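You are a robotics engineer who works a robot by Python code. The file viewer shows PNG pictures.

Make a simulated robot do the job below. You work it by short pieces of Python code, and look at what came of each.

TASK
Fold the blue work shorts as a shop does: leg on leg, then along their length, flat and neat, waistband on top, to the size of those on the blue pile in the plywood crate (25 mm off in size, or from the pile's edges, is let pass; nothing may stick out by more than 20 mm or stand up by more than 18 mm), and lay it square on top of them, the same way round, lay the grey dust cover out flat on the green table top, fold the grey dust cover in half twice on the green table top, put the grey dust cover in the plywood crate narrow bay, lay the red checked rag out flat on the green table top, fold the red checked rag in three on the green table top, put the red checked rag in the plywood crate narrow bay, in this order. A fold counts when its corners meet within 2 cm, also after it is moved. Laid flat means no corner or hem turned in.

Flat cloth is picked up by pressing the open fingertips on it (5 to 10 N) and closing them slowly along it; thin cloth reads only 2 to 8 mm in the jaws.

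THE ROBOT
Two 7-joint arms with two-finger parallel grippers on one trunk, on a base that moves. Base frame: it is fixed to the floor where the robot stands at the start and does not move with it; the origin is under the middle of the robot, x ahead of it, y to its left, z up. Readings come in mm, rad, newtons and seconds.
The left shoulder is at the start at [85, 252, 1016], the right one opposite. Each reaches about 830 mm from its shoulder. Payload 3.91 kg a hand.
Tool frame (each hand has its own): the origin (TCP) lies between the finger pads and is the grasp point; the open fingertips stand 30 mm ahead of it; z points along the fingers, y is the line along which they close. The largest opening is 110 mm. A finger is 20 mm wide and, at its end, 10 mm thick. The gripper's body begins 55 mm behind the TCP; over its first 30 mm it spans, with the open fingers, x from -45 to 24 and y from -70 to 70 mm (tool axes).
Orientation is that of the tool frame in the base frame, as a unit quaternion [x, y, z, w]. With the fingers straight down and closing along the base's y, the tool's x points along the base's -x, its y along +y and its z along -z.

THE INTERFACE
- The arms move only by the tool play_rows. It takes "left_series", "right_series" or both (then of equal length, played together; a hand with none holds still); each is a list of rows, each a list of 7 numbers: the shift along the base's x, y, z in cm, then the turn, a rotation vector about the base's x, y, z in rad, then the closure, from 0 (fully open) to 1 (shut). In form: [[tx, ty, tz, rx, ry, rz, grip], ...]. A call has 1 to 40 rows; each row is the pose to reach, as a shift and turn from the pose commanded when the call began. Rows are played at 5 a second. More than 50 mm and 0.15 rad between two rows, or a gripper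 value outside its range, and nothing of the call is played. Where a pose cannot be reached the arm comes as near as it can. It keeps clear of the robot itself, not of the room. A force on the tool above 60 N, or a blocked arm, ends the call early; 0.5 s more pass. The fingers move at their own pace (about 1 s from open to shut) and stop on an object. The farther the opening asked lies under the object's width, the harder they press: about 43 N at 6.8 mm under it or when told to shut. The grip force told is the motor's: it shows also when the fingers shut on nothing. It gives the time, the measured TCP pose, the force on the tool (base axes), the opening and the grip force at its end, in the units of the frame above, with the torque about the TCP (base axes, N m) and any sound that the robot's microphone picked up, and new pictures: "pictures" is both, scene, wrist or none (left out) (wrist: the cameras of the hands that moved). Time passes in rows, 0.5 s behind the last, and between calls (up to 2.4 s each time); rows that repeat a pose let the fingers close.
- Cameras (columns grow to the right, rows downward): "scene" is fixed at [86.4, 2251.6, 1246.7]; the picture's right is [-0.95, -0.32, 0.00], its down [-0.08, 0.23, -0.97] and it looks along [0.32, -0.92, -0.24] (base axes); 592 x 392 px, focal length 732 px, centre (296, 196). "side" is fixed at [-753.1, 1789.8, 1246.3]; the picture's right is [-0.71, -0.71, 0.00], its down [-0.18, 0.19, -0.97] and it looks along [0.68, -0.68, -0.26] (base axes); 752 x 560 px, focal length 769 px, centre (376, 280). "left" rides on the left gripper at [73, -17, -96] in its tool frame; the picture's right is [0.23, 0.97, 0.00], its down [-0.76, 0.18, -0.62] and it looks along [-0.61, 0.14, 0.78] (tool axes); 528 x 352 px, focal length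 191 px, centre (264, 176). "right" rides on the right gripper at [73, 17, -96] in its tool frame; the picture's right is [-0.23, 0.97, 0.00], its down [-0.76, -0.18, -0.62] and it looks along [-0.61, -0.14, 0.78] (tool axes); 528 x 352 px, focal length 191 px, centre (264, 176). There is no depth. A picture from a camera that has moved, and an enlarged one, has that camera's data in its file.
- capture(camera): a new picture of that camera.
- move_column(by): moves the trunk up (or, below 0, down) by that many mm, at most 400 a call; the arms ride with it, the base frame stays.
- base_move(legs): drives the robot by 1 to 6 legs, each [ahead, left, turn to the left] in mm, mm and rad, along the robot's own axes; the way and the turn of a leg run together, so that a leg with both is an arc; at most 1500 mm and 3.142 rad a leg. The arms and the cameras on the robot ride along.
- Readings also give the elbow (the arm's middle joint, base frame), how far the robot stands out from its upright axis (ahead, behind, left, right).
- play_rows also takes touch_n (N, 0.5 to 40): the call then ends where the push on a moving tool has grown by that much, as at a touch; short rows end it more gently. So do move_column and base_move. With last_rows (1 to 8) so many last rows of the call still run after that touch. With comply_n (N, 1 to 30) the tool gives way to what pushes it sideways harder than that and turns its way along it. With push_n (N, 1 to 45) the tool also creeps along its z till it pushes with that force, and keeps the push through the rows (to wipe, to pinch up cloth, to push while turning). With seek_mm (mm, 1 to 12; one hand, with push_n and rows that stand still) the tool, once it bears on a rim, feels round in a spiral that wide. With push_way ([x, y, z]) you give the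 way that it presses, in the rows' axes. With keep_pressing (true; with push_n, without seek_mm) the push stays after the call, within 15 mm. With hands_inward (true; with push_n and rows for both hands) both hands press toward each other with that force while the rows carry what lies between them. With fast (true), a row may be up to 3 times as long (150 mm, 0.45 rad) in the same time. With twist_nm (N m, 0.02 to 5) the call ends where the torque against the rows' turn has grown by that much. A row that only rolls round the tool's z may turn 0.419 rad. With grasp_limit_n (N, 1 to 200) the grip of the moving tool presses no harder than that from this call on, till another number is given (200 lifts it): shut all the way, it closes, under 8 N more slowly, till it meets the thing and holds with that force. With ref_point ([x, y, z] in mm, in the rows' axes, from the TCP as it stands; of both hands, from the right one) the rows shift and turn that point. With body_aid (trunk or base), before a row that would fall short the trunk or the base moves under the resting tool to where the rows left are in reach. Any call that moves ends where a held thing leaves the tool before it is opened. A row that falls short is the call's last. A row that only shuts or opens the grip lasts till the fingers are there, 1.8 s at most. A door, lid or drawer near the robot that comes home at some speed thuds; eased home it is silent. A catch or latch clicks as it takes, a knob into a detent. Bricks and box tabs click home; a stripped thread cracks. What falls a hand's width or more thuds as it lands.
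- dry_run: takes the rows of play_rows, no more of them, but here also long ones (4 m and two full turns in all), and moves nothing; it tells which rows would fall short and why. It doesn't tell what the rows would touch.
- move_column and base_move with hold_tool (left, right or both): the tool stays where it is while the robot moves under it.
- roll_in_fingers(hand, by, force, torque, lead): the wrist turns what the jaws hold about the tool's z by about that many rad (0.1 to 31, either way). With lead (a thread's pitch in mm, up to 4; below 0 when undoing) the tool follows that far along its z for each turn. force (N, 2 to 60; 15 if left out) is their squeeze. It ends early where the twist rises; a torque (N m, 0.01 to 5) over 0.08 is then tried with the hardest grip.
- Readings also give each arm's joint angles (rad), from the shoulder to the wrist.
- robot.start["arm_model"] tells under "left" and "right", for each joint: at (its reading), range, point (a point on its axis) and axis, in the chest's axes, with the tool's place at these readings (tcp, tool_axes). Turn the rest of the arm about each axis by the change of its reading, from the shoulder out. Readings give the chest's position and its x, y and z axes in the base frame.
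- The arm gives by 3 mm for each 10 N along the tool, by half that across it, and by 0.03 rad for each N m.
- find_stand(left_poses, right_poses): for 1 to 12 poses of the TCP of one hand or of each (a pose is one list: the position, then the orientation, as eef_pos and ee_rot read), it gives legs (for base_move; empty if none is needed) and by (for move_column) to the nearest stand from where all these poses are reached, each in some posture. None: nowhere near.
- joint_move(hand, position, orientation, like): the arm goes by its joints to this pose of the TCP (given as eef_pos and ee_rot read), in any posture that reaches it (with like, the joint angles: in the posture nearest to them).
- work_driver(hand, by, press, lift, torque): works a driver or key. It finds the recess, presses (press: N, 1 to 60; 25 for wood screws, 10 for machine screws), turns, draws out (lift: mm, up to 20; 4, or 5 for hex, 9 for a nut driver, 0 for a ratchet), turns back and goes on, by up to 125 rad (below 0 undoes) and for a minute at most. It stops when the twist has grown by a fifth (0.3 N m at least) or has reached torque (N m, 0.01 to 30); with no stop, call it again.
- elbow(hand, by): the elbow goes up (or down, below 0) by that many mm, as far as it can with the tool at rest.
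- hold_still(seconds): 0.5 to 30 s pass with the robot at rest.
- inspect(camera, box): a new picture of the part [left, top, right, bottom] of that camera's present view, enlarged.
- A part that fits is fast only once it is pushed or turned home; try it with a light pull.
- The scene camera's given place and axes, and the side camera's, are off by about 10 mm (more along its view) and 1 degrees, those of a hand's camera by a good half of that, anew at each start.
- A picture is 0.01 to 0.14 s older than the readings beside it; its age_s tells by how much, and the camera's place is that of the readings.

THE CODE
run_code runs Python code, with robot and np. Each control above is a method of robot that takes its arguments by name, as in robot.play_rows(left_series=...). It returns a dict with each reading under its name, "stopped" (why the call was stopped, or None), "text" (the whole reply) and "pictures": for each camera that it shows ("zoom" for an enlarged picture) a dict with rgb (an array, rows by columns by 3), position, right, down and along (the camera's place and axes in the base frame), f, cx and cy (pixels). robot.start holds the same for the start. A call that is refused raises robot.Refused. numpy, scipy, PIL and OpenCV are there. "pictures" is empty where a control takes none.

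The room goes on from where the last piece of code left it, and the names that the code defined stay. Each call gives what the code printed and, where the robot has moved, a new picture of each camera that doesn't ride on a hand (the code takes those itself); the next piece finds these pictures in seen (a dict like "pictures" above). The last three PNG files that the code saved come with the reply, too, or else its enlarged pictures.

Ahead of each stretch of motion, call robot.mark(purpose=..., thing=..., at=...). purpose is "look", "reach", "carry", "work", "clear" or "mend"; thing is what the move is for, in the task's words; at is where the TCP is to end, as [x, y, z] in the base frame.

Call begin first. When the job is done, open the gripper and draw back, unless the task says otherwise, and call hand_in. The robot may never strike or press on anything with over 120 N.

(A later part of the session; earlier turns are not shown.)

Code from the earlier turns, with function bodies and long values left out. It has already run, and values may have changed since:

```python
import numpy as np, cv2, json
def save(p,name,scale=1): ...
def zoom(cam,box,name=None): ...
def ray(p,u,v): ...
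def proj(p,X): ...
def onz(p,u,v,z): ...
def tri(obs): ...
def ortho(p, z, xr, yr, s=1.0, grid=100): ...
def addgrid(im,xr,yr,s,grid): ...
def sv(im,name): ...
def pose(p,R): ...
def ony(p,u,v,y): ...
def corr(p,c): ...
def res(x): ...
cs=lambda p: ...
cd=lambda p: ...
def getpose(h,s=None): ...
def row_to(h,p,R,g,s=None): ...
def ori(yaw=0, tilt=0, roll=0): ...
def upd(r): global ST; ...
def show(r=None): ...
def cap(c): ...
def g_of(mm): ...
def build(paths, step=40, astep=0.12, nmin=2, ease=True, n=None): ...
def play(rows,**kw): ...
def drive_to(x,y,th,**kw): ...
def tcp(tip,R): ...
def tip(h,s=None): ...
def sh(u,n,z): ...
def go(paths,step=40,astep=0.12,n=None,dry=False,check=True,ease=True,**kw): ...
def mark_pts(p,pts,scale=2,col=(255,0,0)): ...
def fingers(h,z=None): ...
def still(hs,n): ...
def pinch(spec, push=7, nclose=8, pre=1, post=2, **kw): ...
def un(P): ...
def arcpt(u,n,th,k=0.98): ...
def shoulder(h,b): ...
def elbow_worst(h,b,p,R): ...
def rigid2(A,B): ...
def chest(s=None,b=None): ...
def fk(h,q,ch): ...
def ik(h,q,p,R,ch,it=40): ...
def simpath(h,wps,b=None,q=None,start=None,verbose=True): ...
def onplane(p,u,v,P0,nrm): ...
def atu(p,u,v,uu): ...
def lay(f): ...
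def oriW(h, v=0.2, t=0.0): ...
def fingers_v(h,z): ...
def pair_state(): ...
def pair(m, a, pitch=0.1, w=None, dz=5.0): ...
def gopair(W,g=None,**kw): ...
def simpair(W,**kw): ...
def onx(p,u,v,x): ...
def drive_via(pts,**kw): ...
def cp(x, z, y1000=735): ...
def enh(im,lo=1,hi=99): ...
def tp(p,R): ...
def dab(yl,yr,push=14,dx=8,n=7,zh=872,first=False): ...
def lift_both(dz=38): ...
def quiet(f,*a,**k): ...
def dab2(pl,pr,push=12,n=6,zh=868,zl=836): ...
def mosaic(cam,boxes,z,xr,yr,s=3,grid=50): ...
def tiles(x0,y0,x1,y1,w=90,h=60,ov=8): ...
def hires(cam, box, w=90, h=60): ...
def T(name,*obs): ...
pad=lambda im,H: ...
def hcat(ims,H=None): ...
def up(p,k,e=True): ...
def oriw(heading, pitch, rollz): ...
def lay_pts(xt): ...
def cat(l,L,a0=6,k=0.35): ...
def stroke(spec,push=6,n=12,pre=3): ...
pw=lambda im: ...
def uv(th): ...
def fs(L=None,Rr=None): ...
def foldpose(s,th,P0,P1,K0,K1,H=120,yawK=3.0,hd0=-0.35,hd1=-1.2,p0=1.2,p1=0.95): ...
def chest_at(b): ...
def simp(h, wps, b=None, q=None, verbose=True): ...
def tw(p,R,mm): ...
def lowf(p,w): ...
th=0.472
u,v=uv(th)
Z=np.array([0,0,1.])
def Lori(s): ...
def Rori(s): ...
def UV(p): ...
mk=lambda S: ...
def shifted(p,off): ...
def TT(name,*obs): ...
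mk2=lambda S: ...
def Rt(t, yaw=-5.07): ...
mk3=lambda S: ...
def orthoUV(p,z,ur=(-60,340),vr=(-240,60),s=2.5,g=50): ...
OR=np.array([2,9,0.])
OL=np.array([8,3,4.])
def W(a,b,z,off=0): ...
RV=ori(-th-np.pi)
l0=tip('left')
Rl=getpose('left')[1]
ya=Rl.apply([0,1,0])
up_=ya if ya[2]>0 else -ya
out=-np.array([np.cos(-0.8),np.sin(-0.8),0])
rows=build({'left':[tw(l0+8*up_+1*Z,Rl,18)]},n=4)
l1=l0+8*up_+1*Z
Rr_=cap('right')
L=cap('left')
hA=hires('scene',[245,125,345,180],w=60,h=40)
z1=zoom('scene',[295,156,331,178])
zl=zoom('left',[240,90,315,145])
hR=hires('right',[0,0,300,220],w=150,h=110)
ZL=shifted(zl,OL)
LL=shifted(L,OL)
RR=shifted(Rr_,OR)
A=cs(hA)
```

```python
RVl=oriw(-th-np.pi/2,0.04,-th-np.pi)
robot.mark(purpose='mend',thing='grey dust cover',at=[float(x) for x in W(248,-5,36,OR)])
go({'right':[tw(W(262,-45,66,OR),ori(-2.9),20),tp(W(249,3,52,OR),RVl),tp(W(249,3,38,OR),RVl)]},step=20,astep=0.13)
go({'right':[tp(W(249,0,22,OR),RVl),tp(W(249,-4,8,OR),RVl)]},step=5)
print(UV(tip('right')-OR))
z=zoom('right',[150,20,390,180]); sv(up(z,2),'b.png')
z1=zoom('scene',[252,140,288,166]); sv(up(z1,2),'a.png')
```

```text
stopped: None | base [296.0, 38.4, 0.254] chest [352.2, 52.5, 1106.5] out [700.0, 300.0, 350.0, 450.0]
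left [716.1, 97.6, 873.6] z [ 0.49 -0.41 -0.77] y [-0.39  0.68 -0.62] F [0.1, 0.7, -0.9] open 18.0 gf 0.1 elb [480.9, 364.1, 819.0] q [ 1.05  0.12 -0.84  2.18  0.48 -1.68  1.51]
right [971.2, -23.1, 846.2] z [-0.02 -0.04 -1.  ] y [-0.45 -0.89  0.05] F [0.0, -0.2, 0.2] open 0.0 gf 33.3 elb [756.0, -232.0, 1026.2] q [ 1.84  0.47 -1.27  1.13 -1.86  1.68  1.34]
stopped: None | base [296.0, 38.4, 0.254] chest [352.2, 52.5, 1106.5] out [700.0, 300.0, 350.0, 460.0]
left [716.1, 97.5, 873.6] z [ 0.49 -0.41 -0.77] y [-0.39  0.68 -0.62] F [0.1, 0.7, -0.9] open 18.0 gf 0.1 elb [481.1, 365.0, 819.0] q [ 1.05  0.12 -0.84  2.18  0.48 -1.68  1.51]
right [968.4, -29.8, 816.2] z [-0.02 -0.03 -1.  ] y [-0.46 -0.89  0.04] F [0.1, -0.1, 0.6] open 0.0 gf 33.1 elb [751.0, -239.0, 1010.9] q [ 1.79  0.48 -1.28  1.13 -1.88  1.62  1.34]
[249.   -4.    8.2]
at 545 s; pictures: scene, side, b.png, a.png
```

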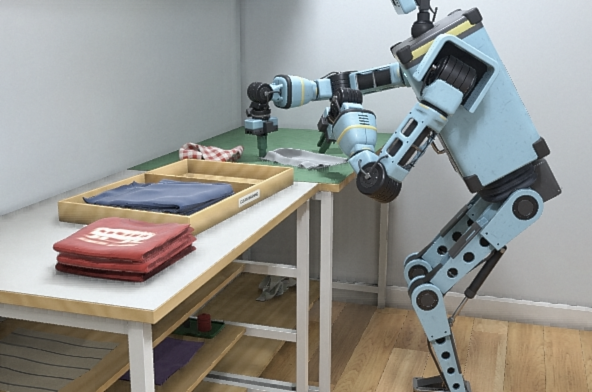

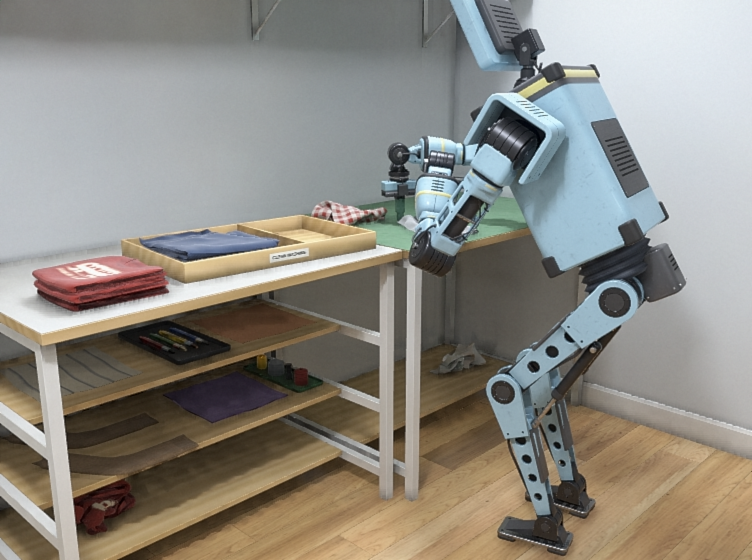

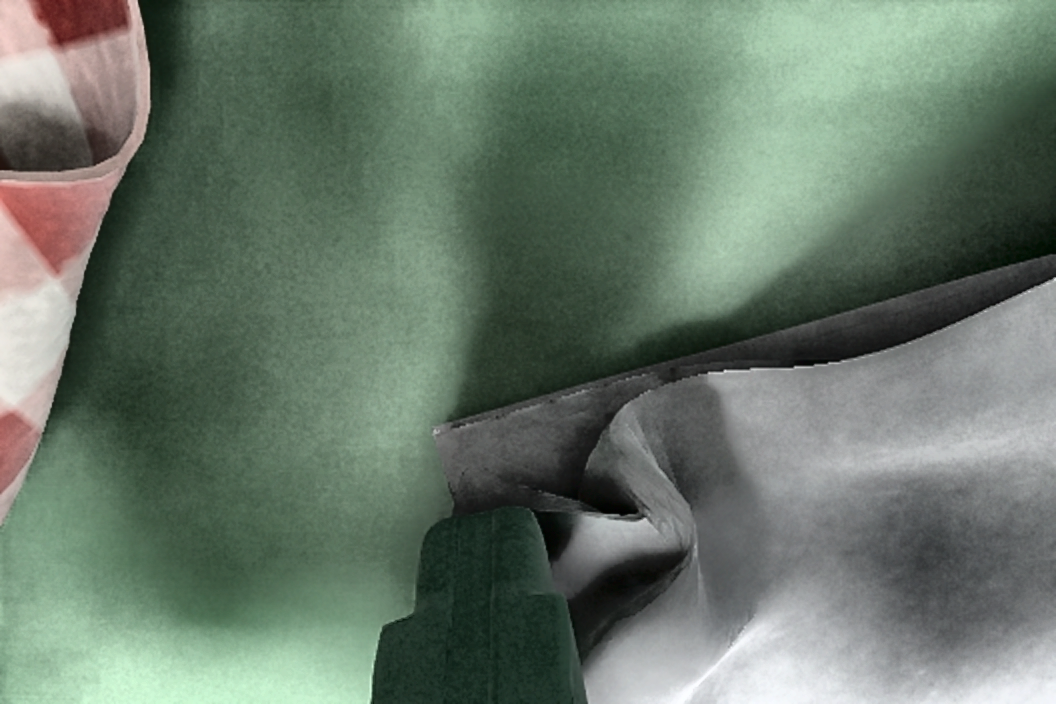

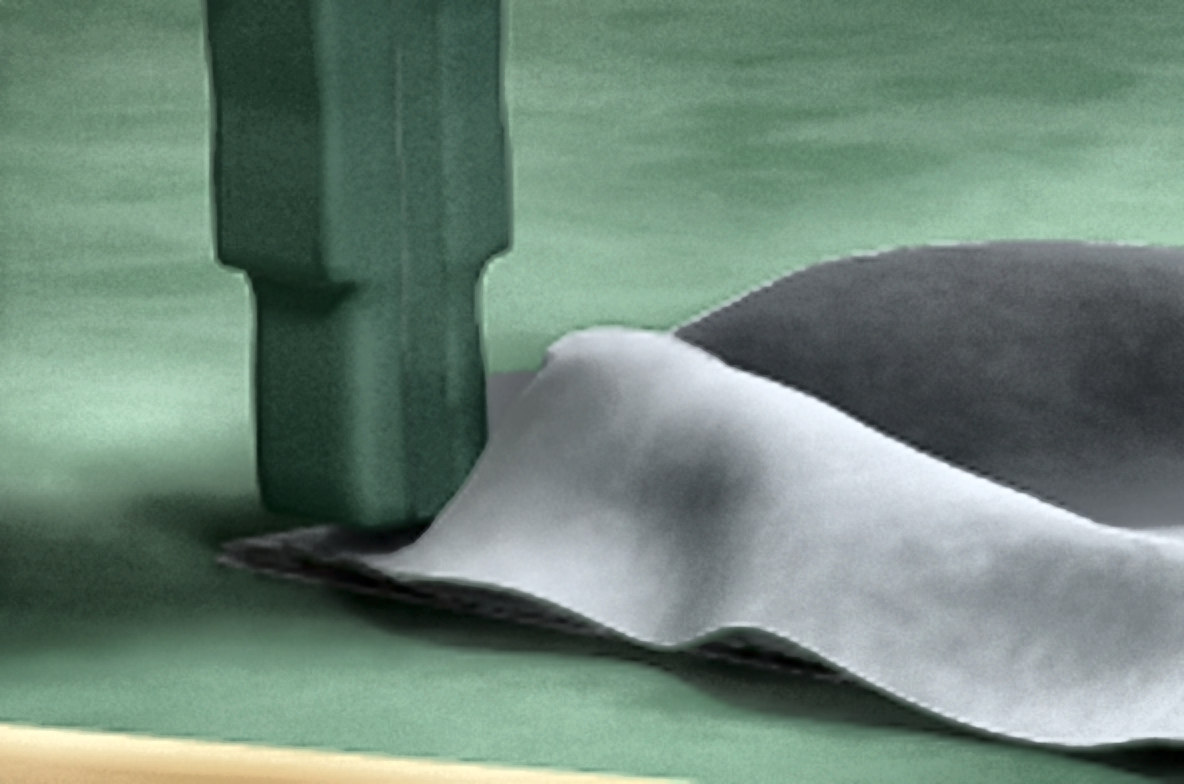

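```python
go({'right':[tp(W(248,-3,22,OR),RVl),tp(W(247,-13,22,OR),RVl),tp(W(247,-14,6,OR),RVl)]},step=6)
print(UV(tip('right')-OR))
z=zoom('right',[150,20,390,180]); sv(up(z,2),'b.png')
z1=zoom('scene',[252,140,288,166]); sv(up(z1,2),'a.png')
```

```text
stopped: None | base [296.0, 38.4, 0.254] chest [352.2, 52.4, 1106.5] out [690.0, 300.0, 350.0, 470.0]
left [716.1, 97.5, 873.6] z [ 0.49 -0.41 -0.77] y [-0.39  0.68 -0.62] F [0.1, 0.6, -0.9] open 18.0 gf 0.0 elb [481.1, 365.0, 819.0] q [ 1.05  0.12 -0.84  2.18  0.48 -1.68  1.51]
right [962.0, -37.9, 814.1] z [-0.01 -0.04 -1.  ] y [-0.45 -0.89  0.04] F [0.4, -0.4, 1.5] open 0.0 gf 32.8 elb [748.2, -251.0, 1009.1] q [ 1.77  0.52 -1.28  1.2  -1.89  1.62  1.36]
[247.4 -14.1   6.1]
at 547 s; pictures: scene, side, b.png, a.png
```

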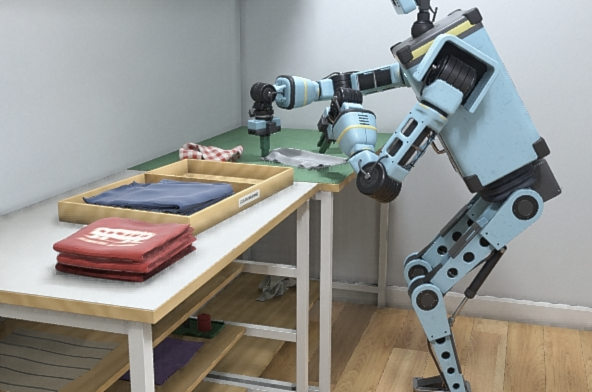

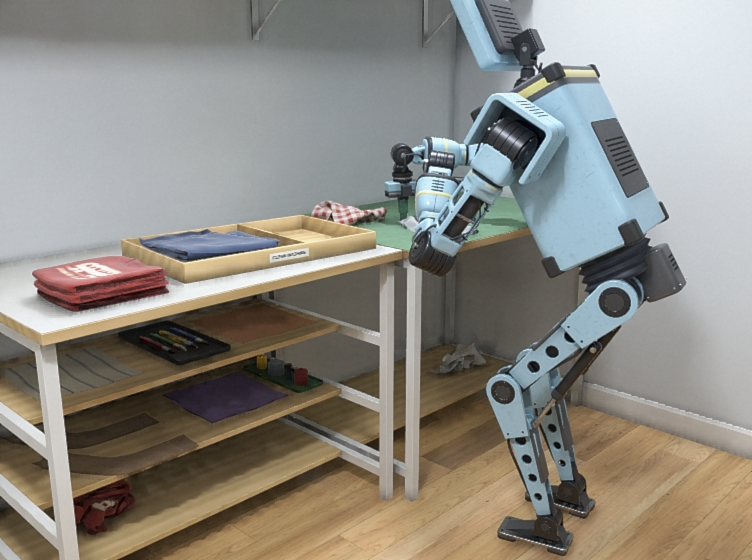

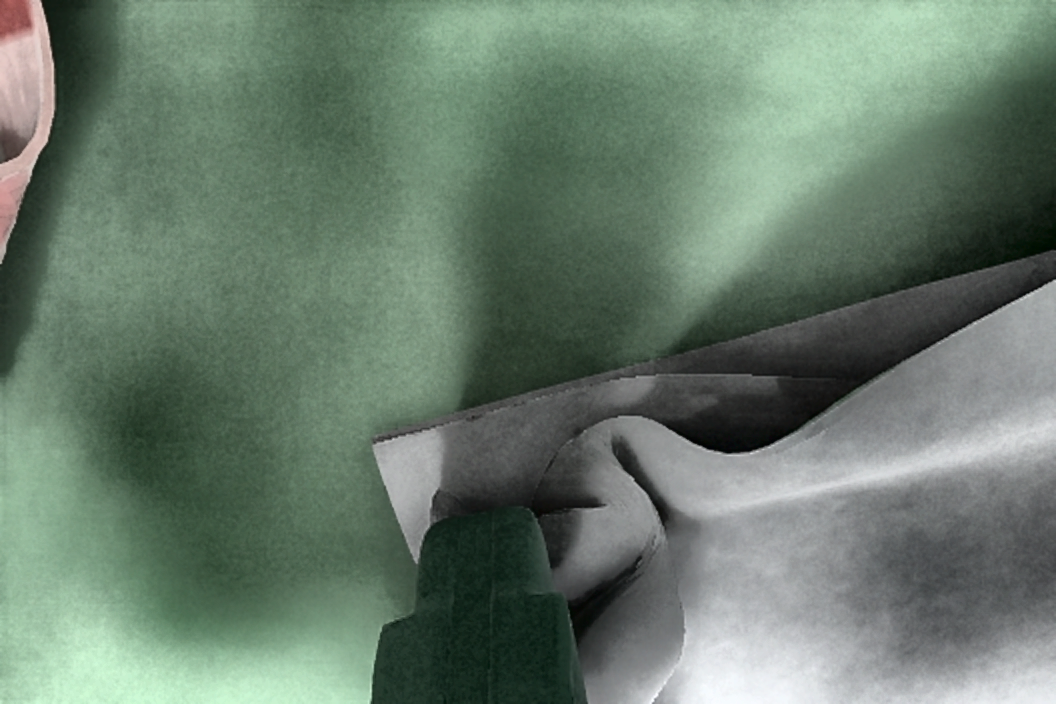

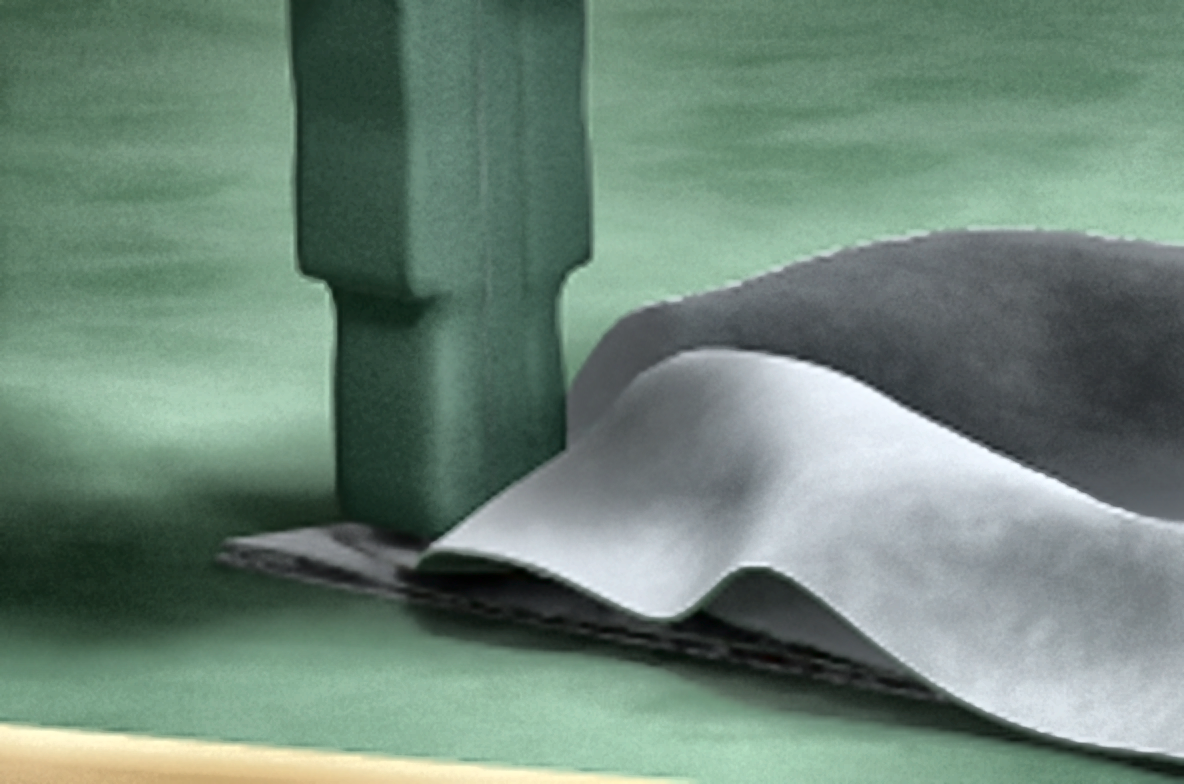

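```python
K0=tip('right')-1.5*Z; Rk=getpose('right')[1]; yk=Rk.apply([0,1,0]); print(yk)
go({'right':[tw(K0,Rk,0),tw(K0+6*yk,Rk,12),tw(K0+32*yk,Rk,64)]},n=15,ease=False)
print(UV(tip('right')-OR))
Rr_=cap('right'); sv(up(Rr_,2),'b.png')
hA=hires('scene',[245,125,345,180],w=60,h=40); sv(hA['rgb'],'a.png')
```

```text
[-0.455 -0.89   0.038]
stopped: None | base [296.0, 38.4, 0.254] chest [352.2, 52.5, 1106.5] out [670.0, 300.0, 350.0, 500.0]
left [716.1, 97.5, 873.6] z [ 0.49 -0.41 -0.77] y [-0.39  0.68 -0.62] F [0.0, 0.7, -0.9] open 18.0 gf 0.0 elb [481.1, 365.0, 819.0] q [ 1.05  0.12 -0.84  2.18  0.48 -1.68  1.51]
right [947.3, -66.2, 813.0] z [-0.01 -0.04 -1.  ] y [-0.45 -0.89  0.04] F [0.4, 0.0, 0.6] open 63.7 gf 0.0 elb [739.0, -284.8, 1006.9] q [ 1.74  0.62 -1.27  1.33 -1.88  1.62  1.38]
[247.3 -46.1   5. ]
at 550 s; pictures: scene, side, b.png, a.png
```

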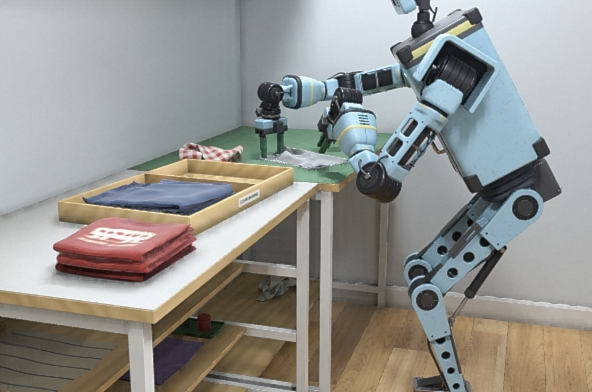

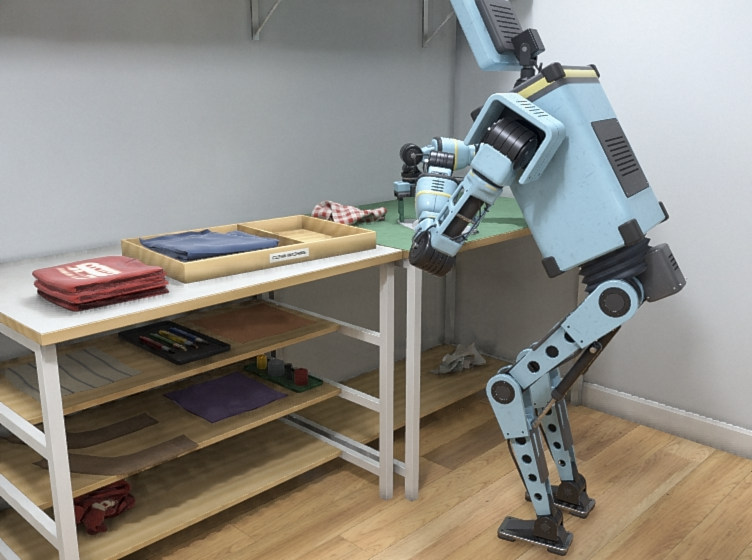

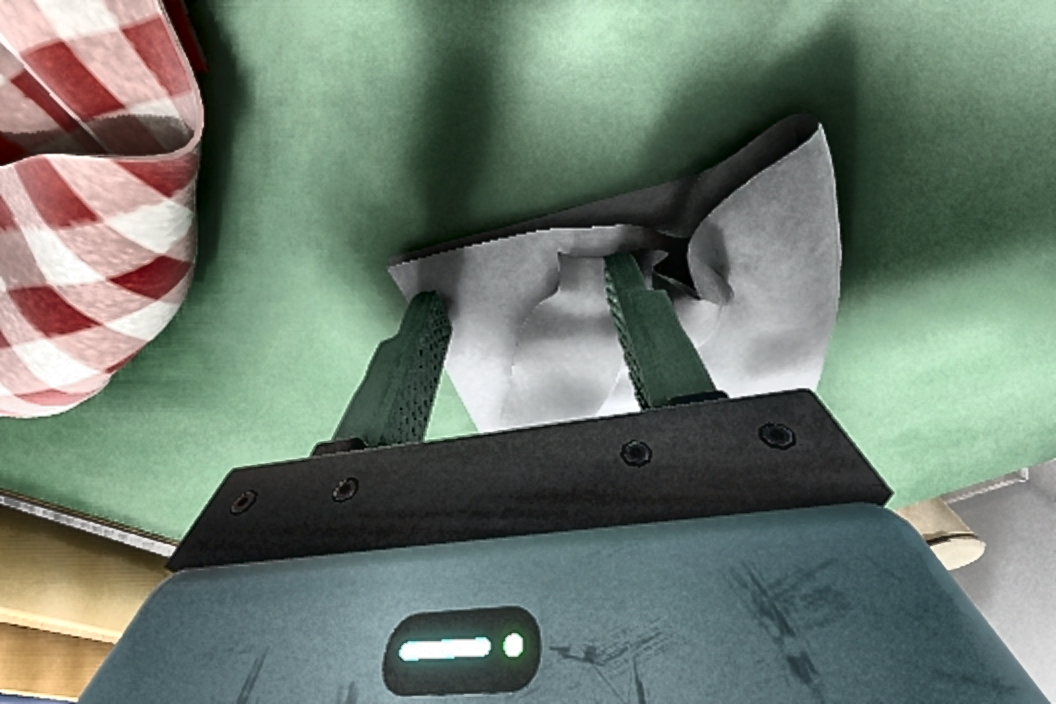

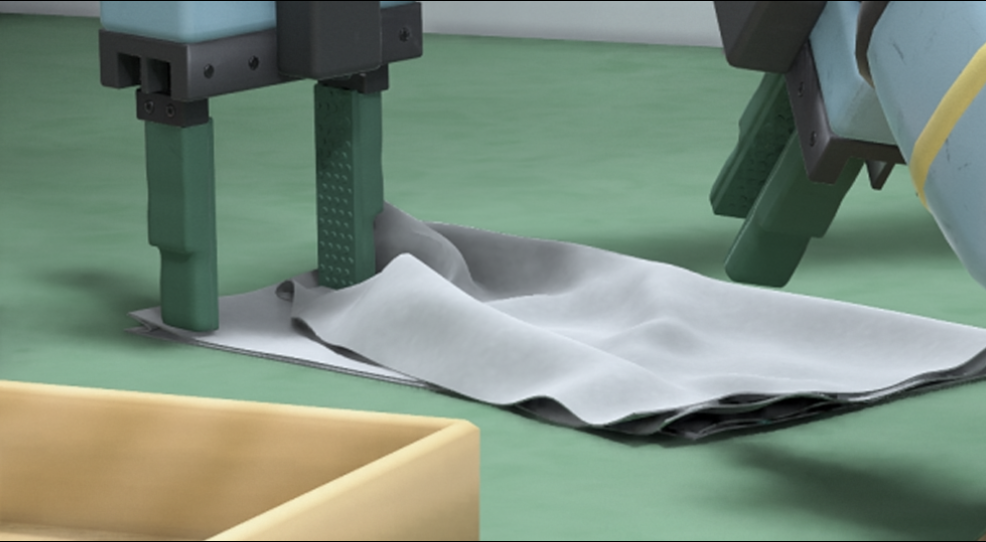

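```python
go({'right':[tw(W(247,-46,30,OR),RVl,64),tw(W(250,-70,62,OR),RV,40),tp(W(255,-140,66,OR),RV)]},step=20)
Rr_=cap('right'); hR=hires('right',[80,0,380,200],w=150,h=100); sv(up(hR,1),'b.png')
hA=hires('scene',[245,130,345,180],w=60,h=40); sv(enh(hA['rgb']),'a.png')
hB=hires('side',[385,195,440,240],w=60,h=45); sv(enh(hB['rgb']),'c.png')
```

```text
stopped: None | base [296.0, 38.4, 0.254] chest [352.1, 52.3, 1106.5] out [610.0, 300.0, 350.0, 580.0]
left [716.0, 97.5, 873.6] z [ 0.49 -0.41 -0.77] y [-0.39  0.69 -0.62] F [0.0, 0.8, -0.7] open 18.0 gf 0.2 elb [481.1, 365.0, 819.0] q [ 1.05  0.12 -0.84  2.18  0.48 -1.68  1.51]
right [910.6, -154.8, 874.8] z [ 0.    0.01 -1.  ] y [-0.46 -0.89 -0.01] F [0.2, -0.2, 0.2] open 0.0 gf 33.9 elb [699.0, -377.9, 1032.1] q [ 1.74  0.93 -1.17  1.64 -1.77  1.69  1.38]
at 552 s; pictures: scene, side, b.png, a.png, c.png
```

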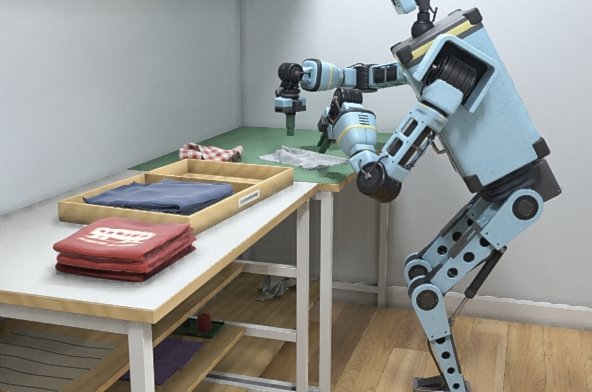

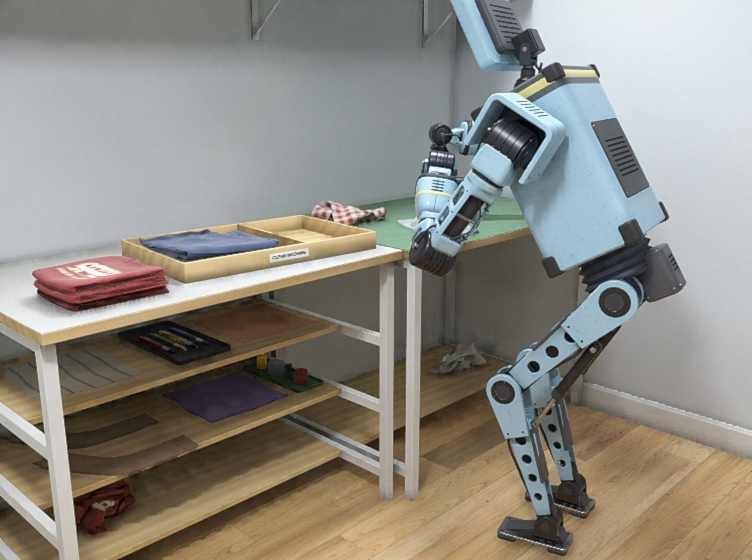

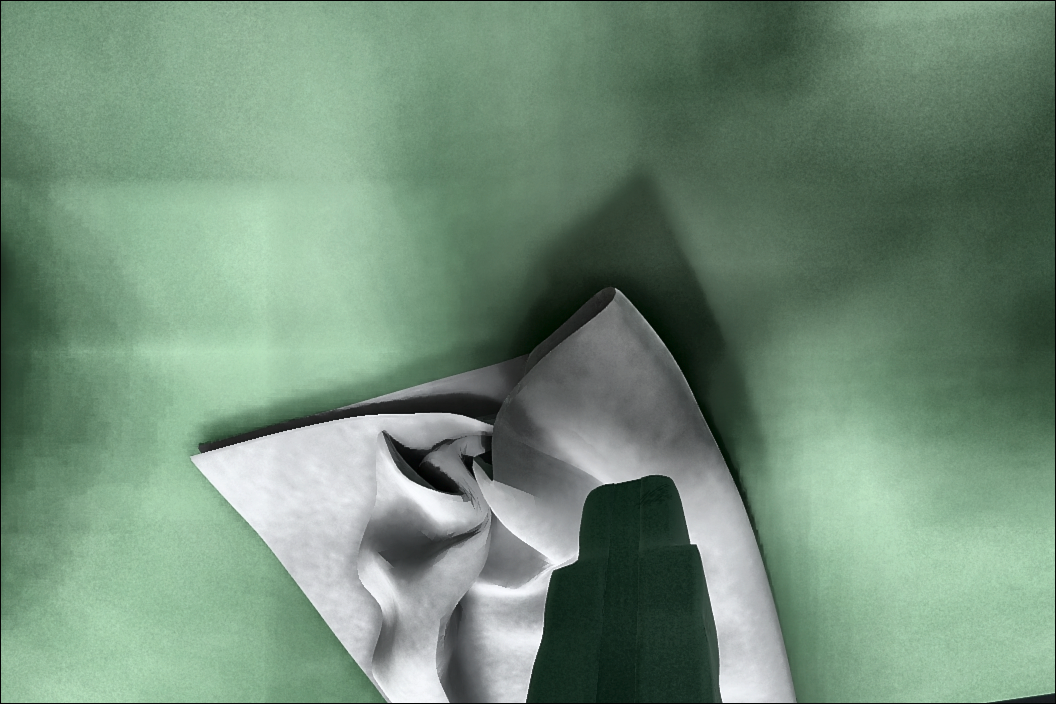

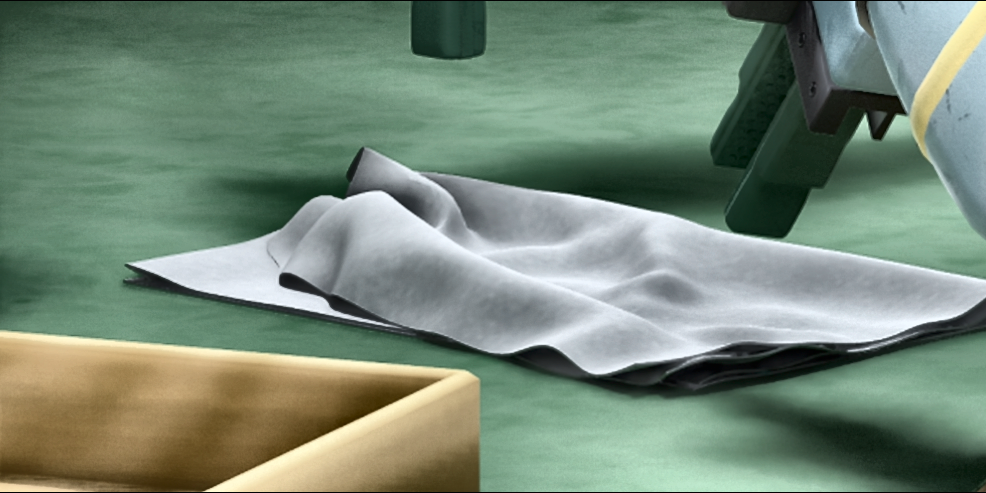

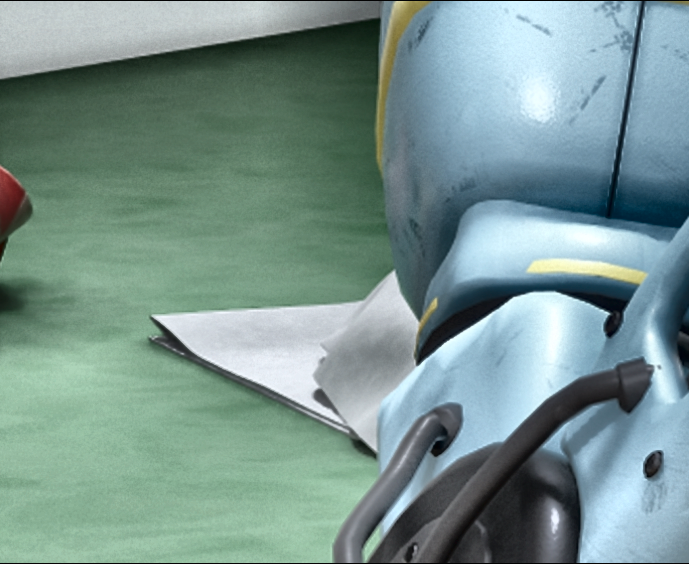

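```python
A=cs(hA); RR=shifted(hR,OR); B=cd(hB)
TT('K tip',(A,1,268,250),(RR,1,383,430)); TT('edge tunnel',(A,1,283,275),(RR,1,360,575)); TT('crest',(A,1,325,196),(RR,1,465,497)); TT('far end',(A,1,364,148),(RR,1,616,290))
drive_to(345,-35,0.0,hold_tool='right')
RLv=oriw(-th-np.pi/2,0.05,-th)
simp('left',[(W(170,-20,75,OL),oriw(-1.0,0.3,-0.1)),(W(248,-62,48,OL),RLv),(W(255,0,5,OL),RLv)])
```

```text
K tip [266.6 -64.4   4. ] [1.9, 1.9]
edge tunnel [222.3 -31.9   5.1] [0.5, 0.5]
crest [251.9 -83.9  22.7] [2.3, 2.3]
far end [ 294.1 -141.3   27.9] [0.7, 0.7]
stopped: stopped in leg 1: the robot was blocked (the scanner: something stands in an arm's way); the commanded pose is now the measured one | base [339.1, -22.6, 0.037] chest [394.9, -19.5, 1106.7] out [640.0, 300.0, 350.0, 470.0]
left [760.0, -52.1, 873.2] z [ 0.39 -0.51 -0.77] y [-0.23  0.75 -0.62] F [0.4, 0.4, -0.6] open 18.0 gf 0.0 elb [586.7, 259.3, 818.9] q [ 1.05  0.12 -0.84  2.18  0.48 -1.67  1.51]
right [910.2, -160.4, 874.6] z [-0. -0. -1.] y [-0.46 -0.89  0.  ] F [0.2, -0.3, 0.1] open 0.0 gf 33.2 elb [721.1, -400.0, 1023.2] q [ 1.82  0.52 -1.26  1.54 -1.82  1.74  1.48]
  left q [ 1.88 -0.38 -0.98  0.19  0.93 -1.49  0.02] margin 0.02 j2 err 2 elbow [ 704.   99. 1050.] min y 99 z 839
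at 557 s; pictures: scene, side
```

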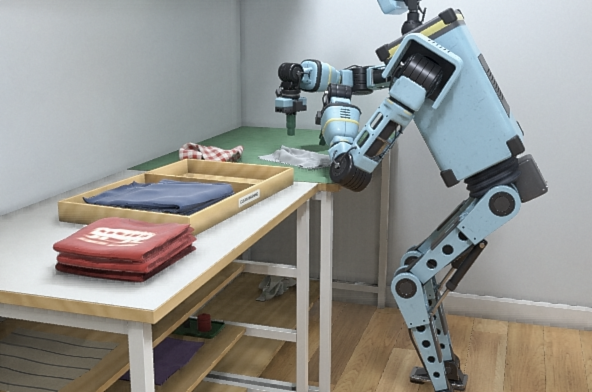

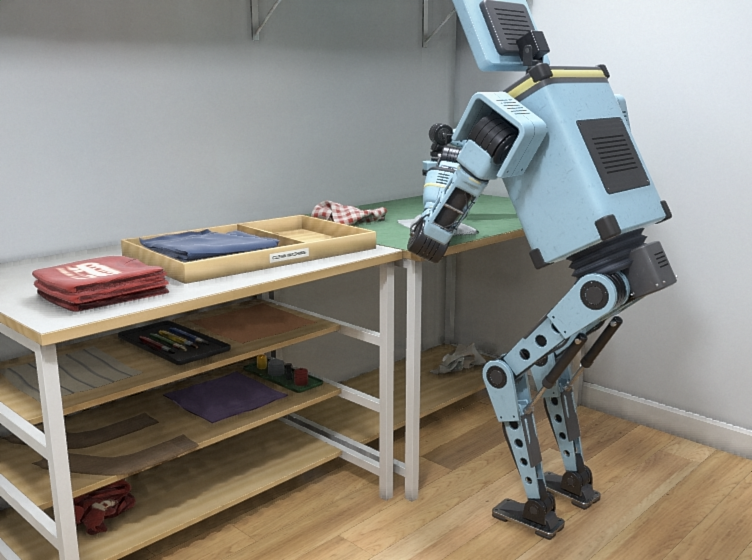

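```python
z2=zoom('side',[390,215,470,275]); sv(up(z2,1.2),'c.png')
upd(robot.elbow(hand='left',by=130)); show()
for b in [(345,-60,-0.1),(360,-70,-0.1),(370,-90,-0.15)]:
    print(b); simp('left',[(W(170,-20,75,OL),oriw(-1.0,0.3,-0.1)),(W(256,-70,48,OL),RLv),(W(262,0,5,OL),RLv)],b=b); simp('right',[(W(262,-90,10,OR),RV),(W(262,-170,10,OR),RV)],b=b)
```

```text
stopped: None | base [339.1, -22.6, 0.037] chest [394.9, -19.5, 1107.1] out [640.0, 300.0, 420.0, 470.0]
left [759.6, -52.4, 873.0] z [ 0.4  -0.51 -0.76] y [-0.23  0.75 -0.62] F [0.2, 0.2, -0.9] open 18.0 gf 0.1 elb [681.1, 346.1, 952.9] q [ 1.6   0.4  -1.37  2.18  0.72 -1.3   2.04]
right [910.2, -160.4, 874.8] z [-0. -0. -1.] y [-0.46 -0.89  0.  ] F [0.1, -0.4, 0.2] open 0.0 gf 33.5 elb [721.1, -400.0, 1023.2] q [ 1.82  0.52 -1.26  1.54 -1.82  1.74  1.48]
(345, -60, -0.1)
  left q [ 1.9   0.18 -1.49  0.95  1.43 -1.48  0.39] margin 0.37 j4 err 0 elbow [ 771.  184. 1035.] min y 160 z 976
  right q [ 1.77  0.29 -1.34  1.37 -1.9   1.63  1.4 ] margin 0.29 j6 err 0 elbow [ 698. -414.  999.] min y -459 z 999
(360, -70, -0.1)
  left q [ 1.89  0.25 -1.49  1.08  1.43 -1.48  0.45] margin 0.36 j4 err 0 elbow [ 784.  198. 1033.] min y 171 z 975
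  right q [ 1.76  0.29 -1.35  1.43 -1.91  1.64  1.46] margin 0.29 j6 err 0 elbow [ 711. -425.  996.] min y -470 z 996
(370, -90, -0.15)
  left q [ 1.87  0.42 -1.48  1.27  1.42 -1.49  0.52] margin 0.33 j4 err 0 elbow [ 801.  212. 1030.] min y 183 z 971
  right q [ 1.77  0.19 -1.37  1.38 -1.91  1.64  1.47] margin 0.29 j6 err 0 elbow [ 714. -428.  996.] min y -506 z 996
at 558 s; pictures: scene, side, c.png
```

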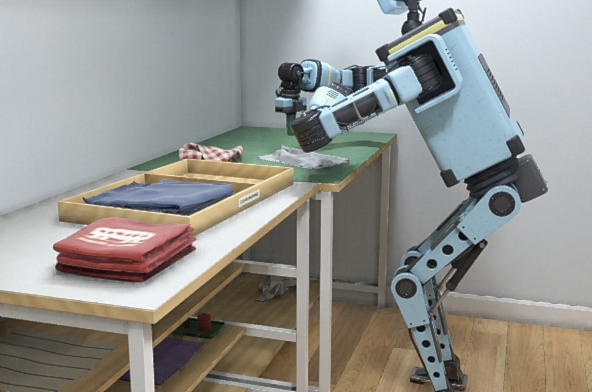

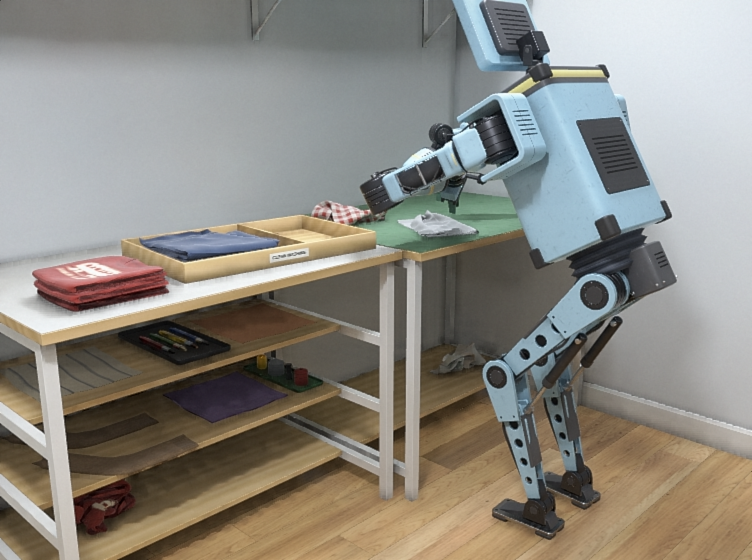

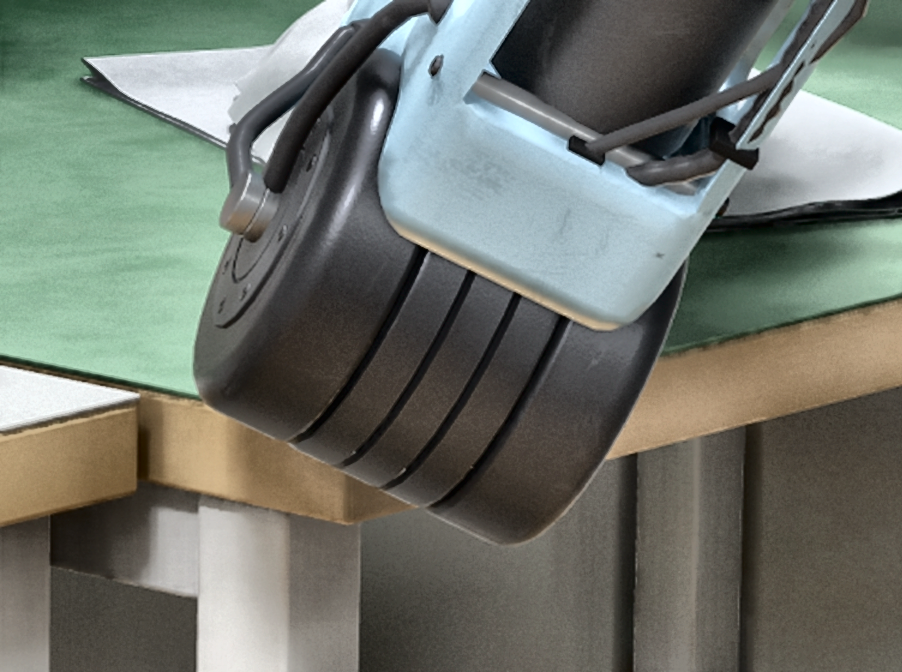

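```python
drive_to(360,-70,-0.1,hold_tool='both')
RLv=oriw(-th-np.pi/2,0.02,-th)
go({'left':[tp(W(170,-70,75,OL),oriw(-1.0,0.3,-0.1)),tp(W(250,-68,52,OL),RLv),tp(W(254,-68,36,OL),RLv)],
    'right':[tp(W(255,-215,75,OR),RV),tp(W(255,-245,75,OR),RV),tp(W(255,-245,75,OR),RV)]},step=25,astep=0.13)
print(UV(tip('left')-OL))
hA=hires('scene',[252,135,312,175],w=60,h=40); sv(enh(hA['rgb']),'a.png')
L=cap('left'); sv(up(L,2),'b.png'); Rr_=cap('right'); sv(up(Rr_,2),'c.png')
```

```text
stopped: None | base [364.2, -70.1, -0.092] chest [415.1, -75.5, 1106.8] out [640.0, 300.0, 520.0, 370.0]
left [759.3, -52.9, 873.3] z [ 0.39 -0.51 -0.77] y [-0.23  0.75 -0.62] F [0.4, 0.0, -1.2] open 18.0 gf 0.1 elb [708.1, 346.1, 959.1] q [ 1.53  0.71 -1.32  2.45  0.69 -1.32  2.12]
right [909.9, -161.7, 874.6] z [-0.01 -0.   -1.  ] y [-0.47 -0.88  0.01] F [0.1, -0.5, 0.2] open 0.0 gf 33.2 elb [724.9, -403.8, 1024.0] q [ 1.85  0.22 -1.3   1.38 -1.84  1.74  1.5 ]
stopped: None | base [364.3, -70.1, -0.092] chest [415.2, -75.5, 1106.5] out [640.0, 300.0, 350.0, 460.0]
left [949.0, -96.0, 847.7] z [-0.01 -0.02 -1.  ] y [ 0.45  0.89 -0.03] F [-0.7, -0.6, 0.3] open 0.0 gf 33.6 elb [785.8, 169.0, 1039.9] q [ 1.91  0.17 -1.45  1.19  1.39 -1.57  0.63]
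right [863.2, -247.8, 883.0] z [ 0. -0. -1.] y [-0.46 -0.89 -0.  ] F [0.2, -0.1, 0.2] open 0.0 gf 33.3 elb [687.0, -495.0, 1018.9] q [ 1.8   0.52 -1.26  1.73 -1.8   1.77  1.53]
[253.9 -68.8  35.7]
at 563 s; pictures: scene, side, a.png, b.png, c.png
```

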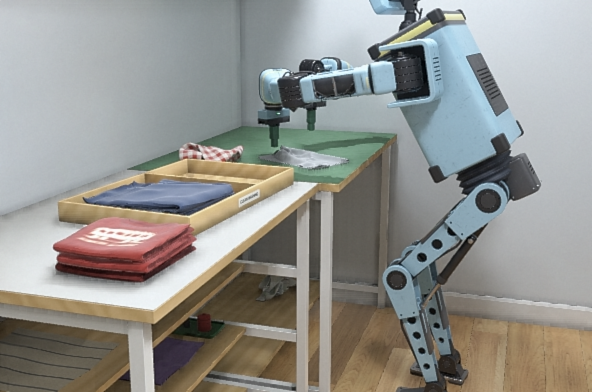

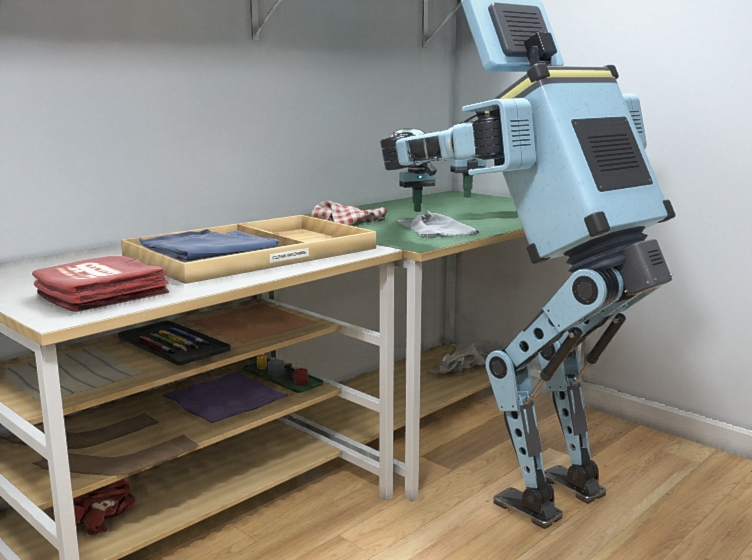

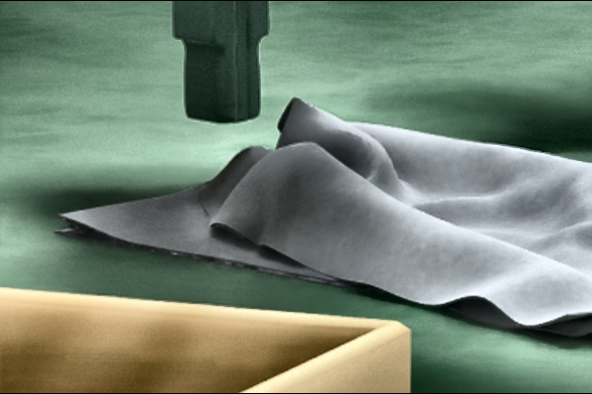

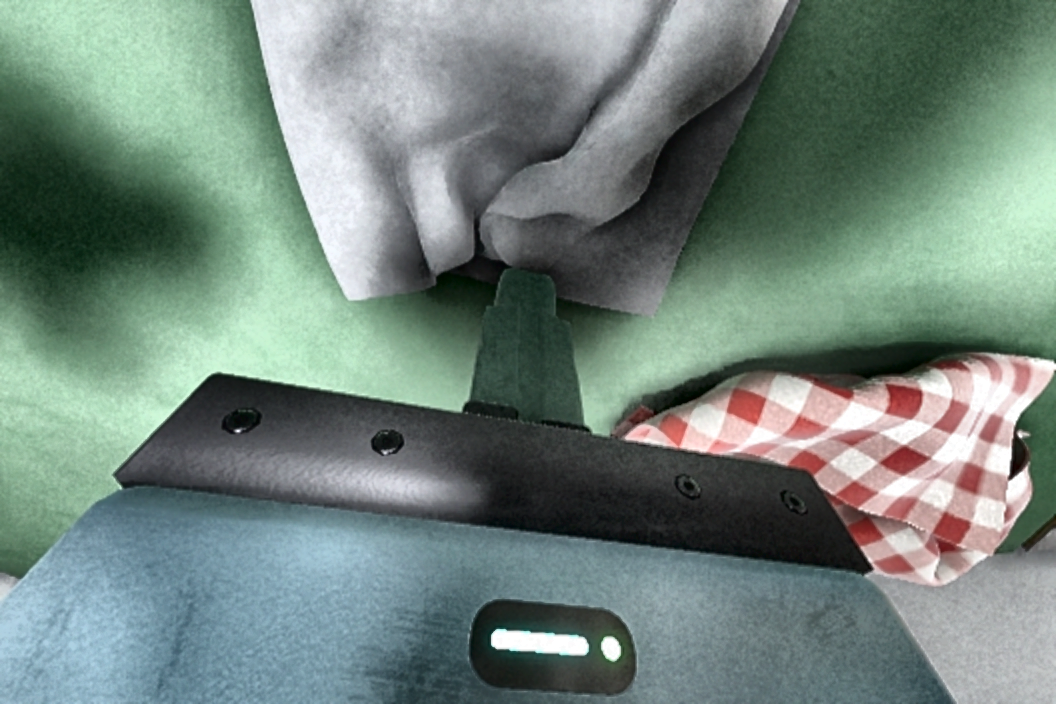

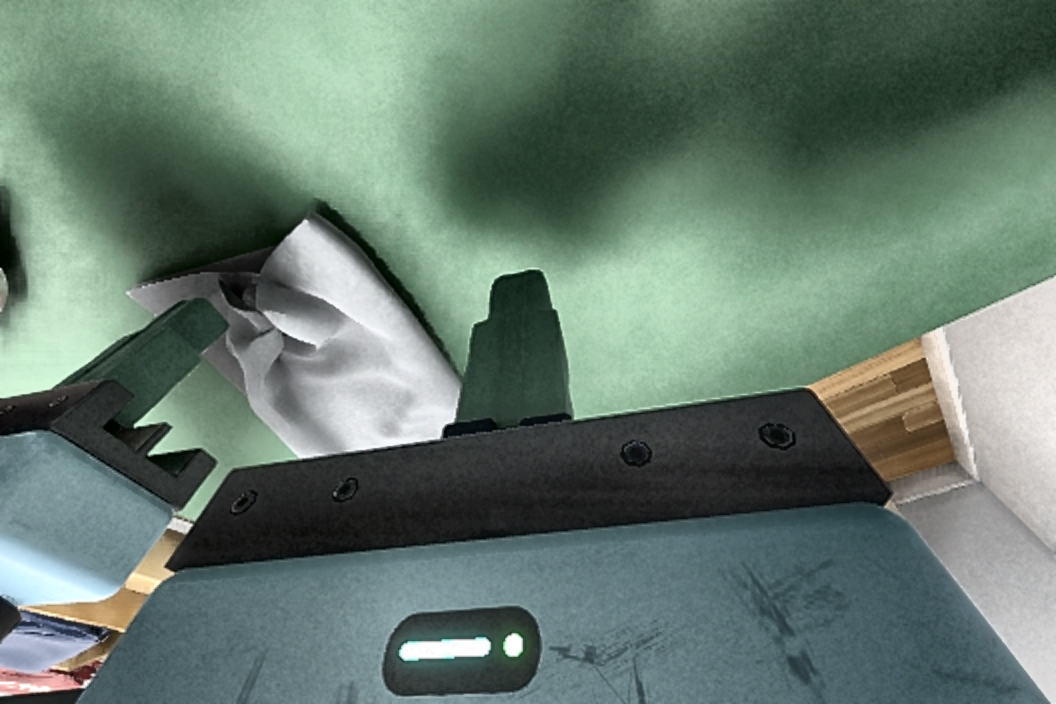

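```python
A=cs(hA); t=tip('left')-OL
for du,dv in ((10,10),(-10,10),(-10,-10),(10,-10)): print(du,dv,proj(A,t+du*u+dv*v).round(0))
LL=shifted(L,OL); print('Q via left cam',UV(onz(LL,657/2,315/2,786)),'K',UV(onz(LL,515/2,263/2,783)),'edge',UV(onz(LL,578/2,235/2,782)),UV(onz(LL,640/2,195/2,783)))
```

```text
10 10 [187. 115.]
-10 10 [226. 122.]
-10 -10 [267. 115.]
10 -10 [228. 108.]
Q via left cam [263.6  -4.3   8. ] K [255.1 -74.8   5. ] edge [236.8 -51.5   4. ] [215.4 -33.    5. ]
at 563 s; pictures: none, as the robot has not moved
```

```python
go({'left':[tp(W(251,-69,22,OL),RLv),tp(W(251,-69,8,OL),RLv)]},step=7)
stroke({'left':62*v+8*u},push=5,n=14,pre=3)
print(UV(tip('left')-OL))
hA=hires('scene',[252,135,312,175],w=60,h=40); sv(enh(hA['rgb']),'a.png')
L=cap('left'); sv(up(L,2),'b.png'); z=zoom('right',[50,80,260,235]); sv(up(z,2),'c.png')
```

```text
stopped: None | base [364.3, -70.2, -0.092] chest [415.3, -75.8, 1105.8] out [640.0, 300.0, 350.0, 460.0]
left [946.4, -95.3, 820.6] z [-0.   -0.01 -1.  ] y [ 0.45  0.89 -0.01] F [-1.0, -0.5, 0.7] open 0.0 gf 32.9 elb [784.1, 167.8, 1029.1] q [ 1.89  0.17 -1.49  1.18  1.38 -1.52  0.64]
right [863.2, -247.8, 883.1] z [ 0.01 -0.   -1.  ] y [-0.46 -0.89 -0.  ] F [0.2, -0.1, 0.1] open 0.0 gf 33.7 elb [686.9, -494.9, 1018.2] q [ 1.81  0.52 -1.26  1.73 -1.8   1.77  1.53]
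stopped: None | base [364.3, -70.2, -0.092] chest [414.8, -76.0, 1105.9] out [670.0, 300.0, 380.0, 460.0]
left [980.9, -44.5, 817.1] z [-0.01 -0.02 -1.  ] y [ 0.45  0.89 -0.02] F [-1.8, -2.5, 6.2] open 0.0 gf 33.1 elb [783.1, 192.9, 1027.7] q [ 1.88  0.24 -1.47  1.12  1.38 -1.51  0.49]
right [862.8, -248.0, 883.2] z [ 0.01 -0.   -1.  ] y [-0.46 -0.89 -0.  ] F [0.4, 0.0, 0.1] open 0.0 gf 33.1 elb [686.9, -495.9, 1018.0] q [ 1.81  0.52 -1.26  1.73 -1.8   1.77  1.53]
[259.1  -8.2   5.1]
at 568 s; pictures: scene, side, a.png, b.png, c.png
```

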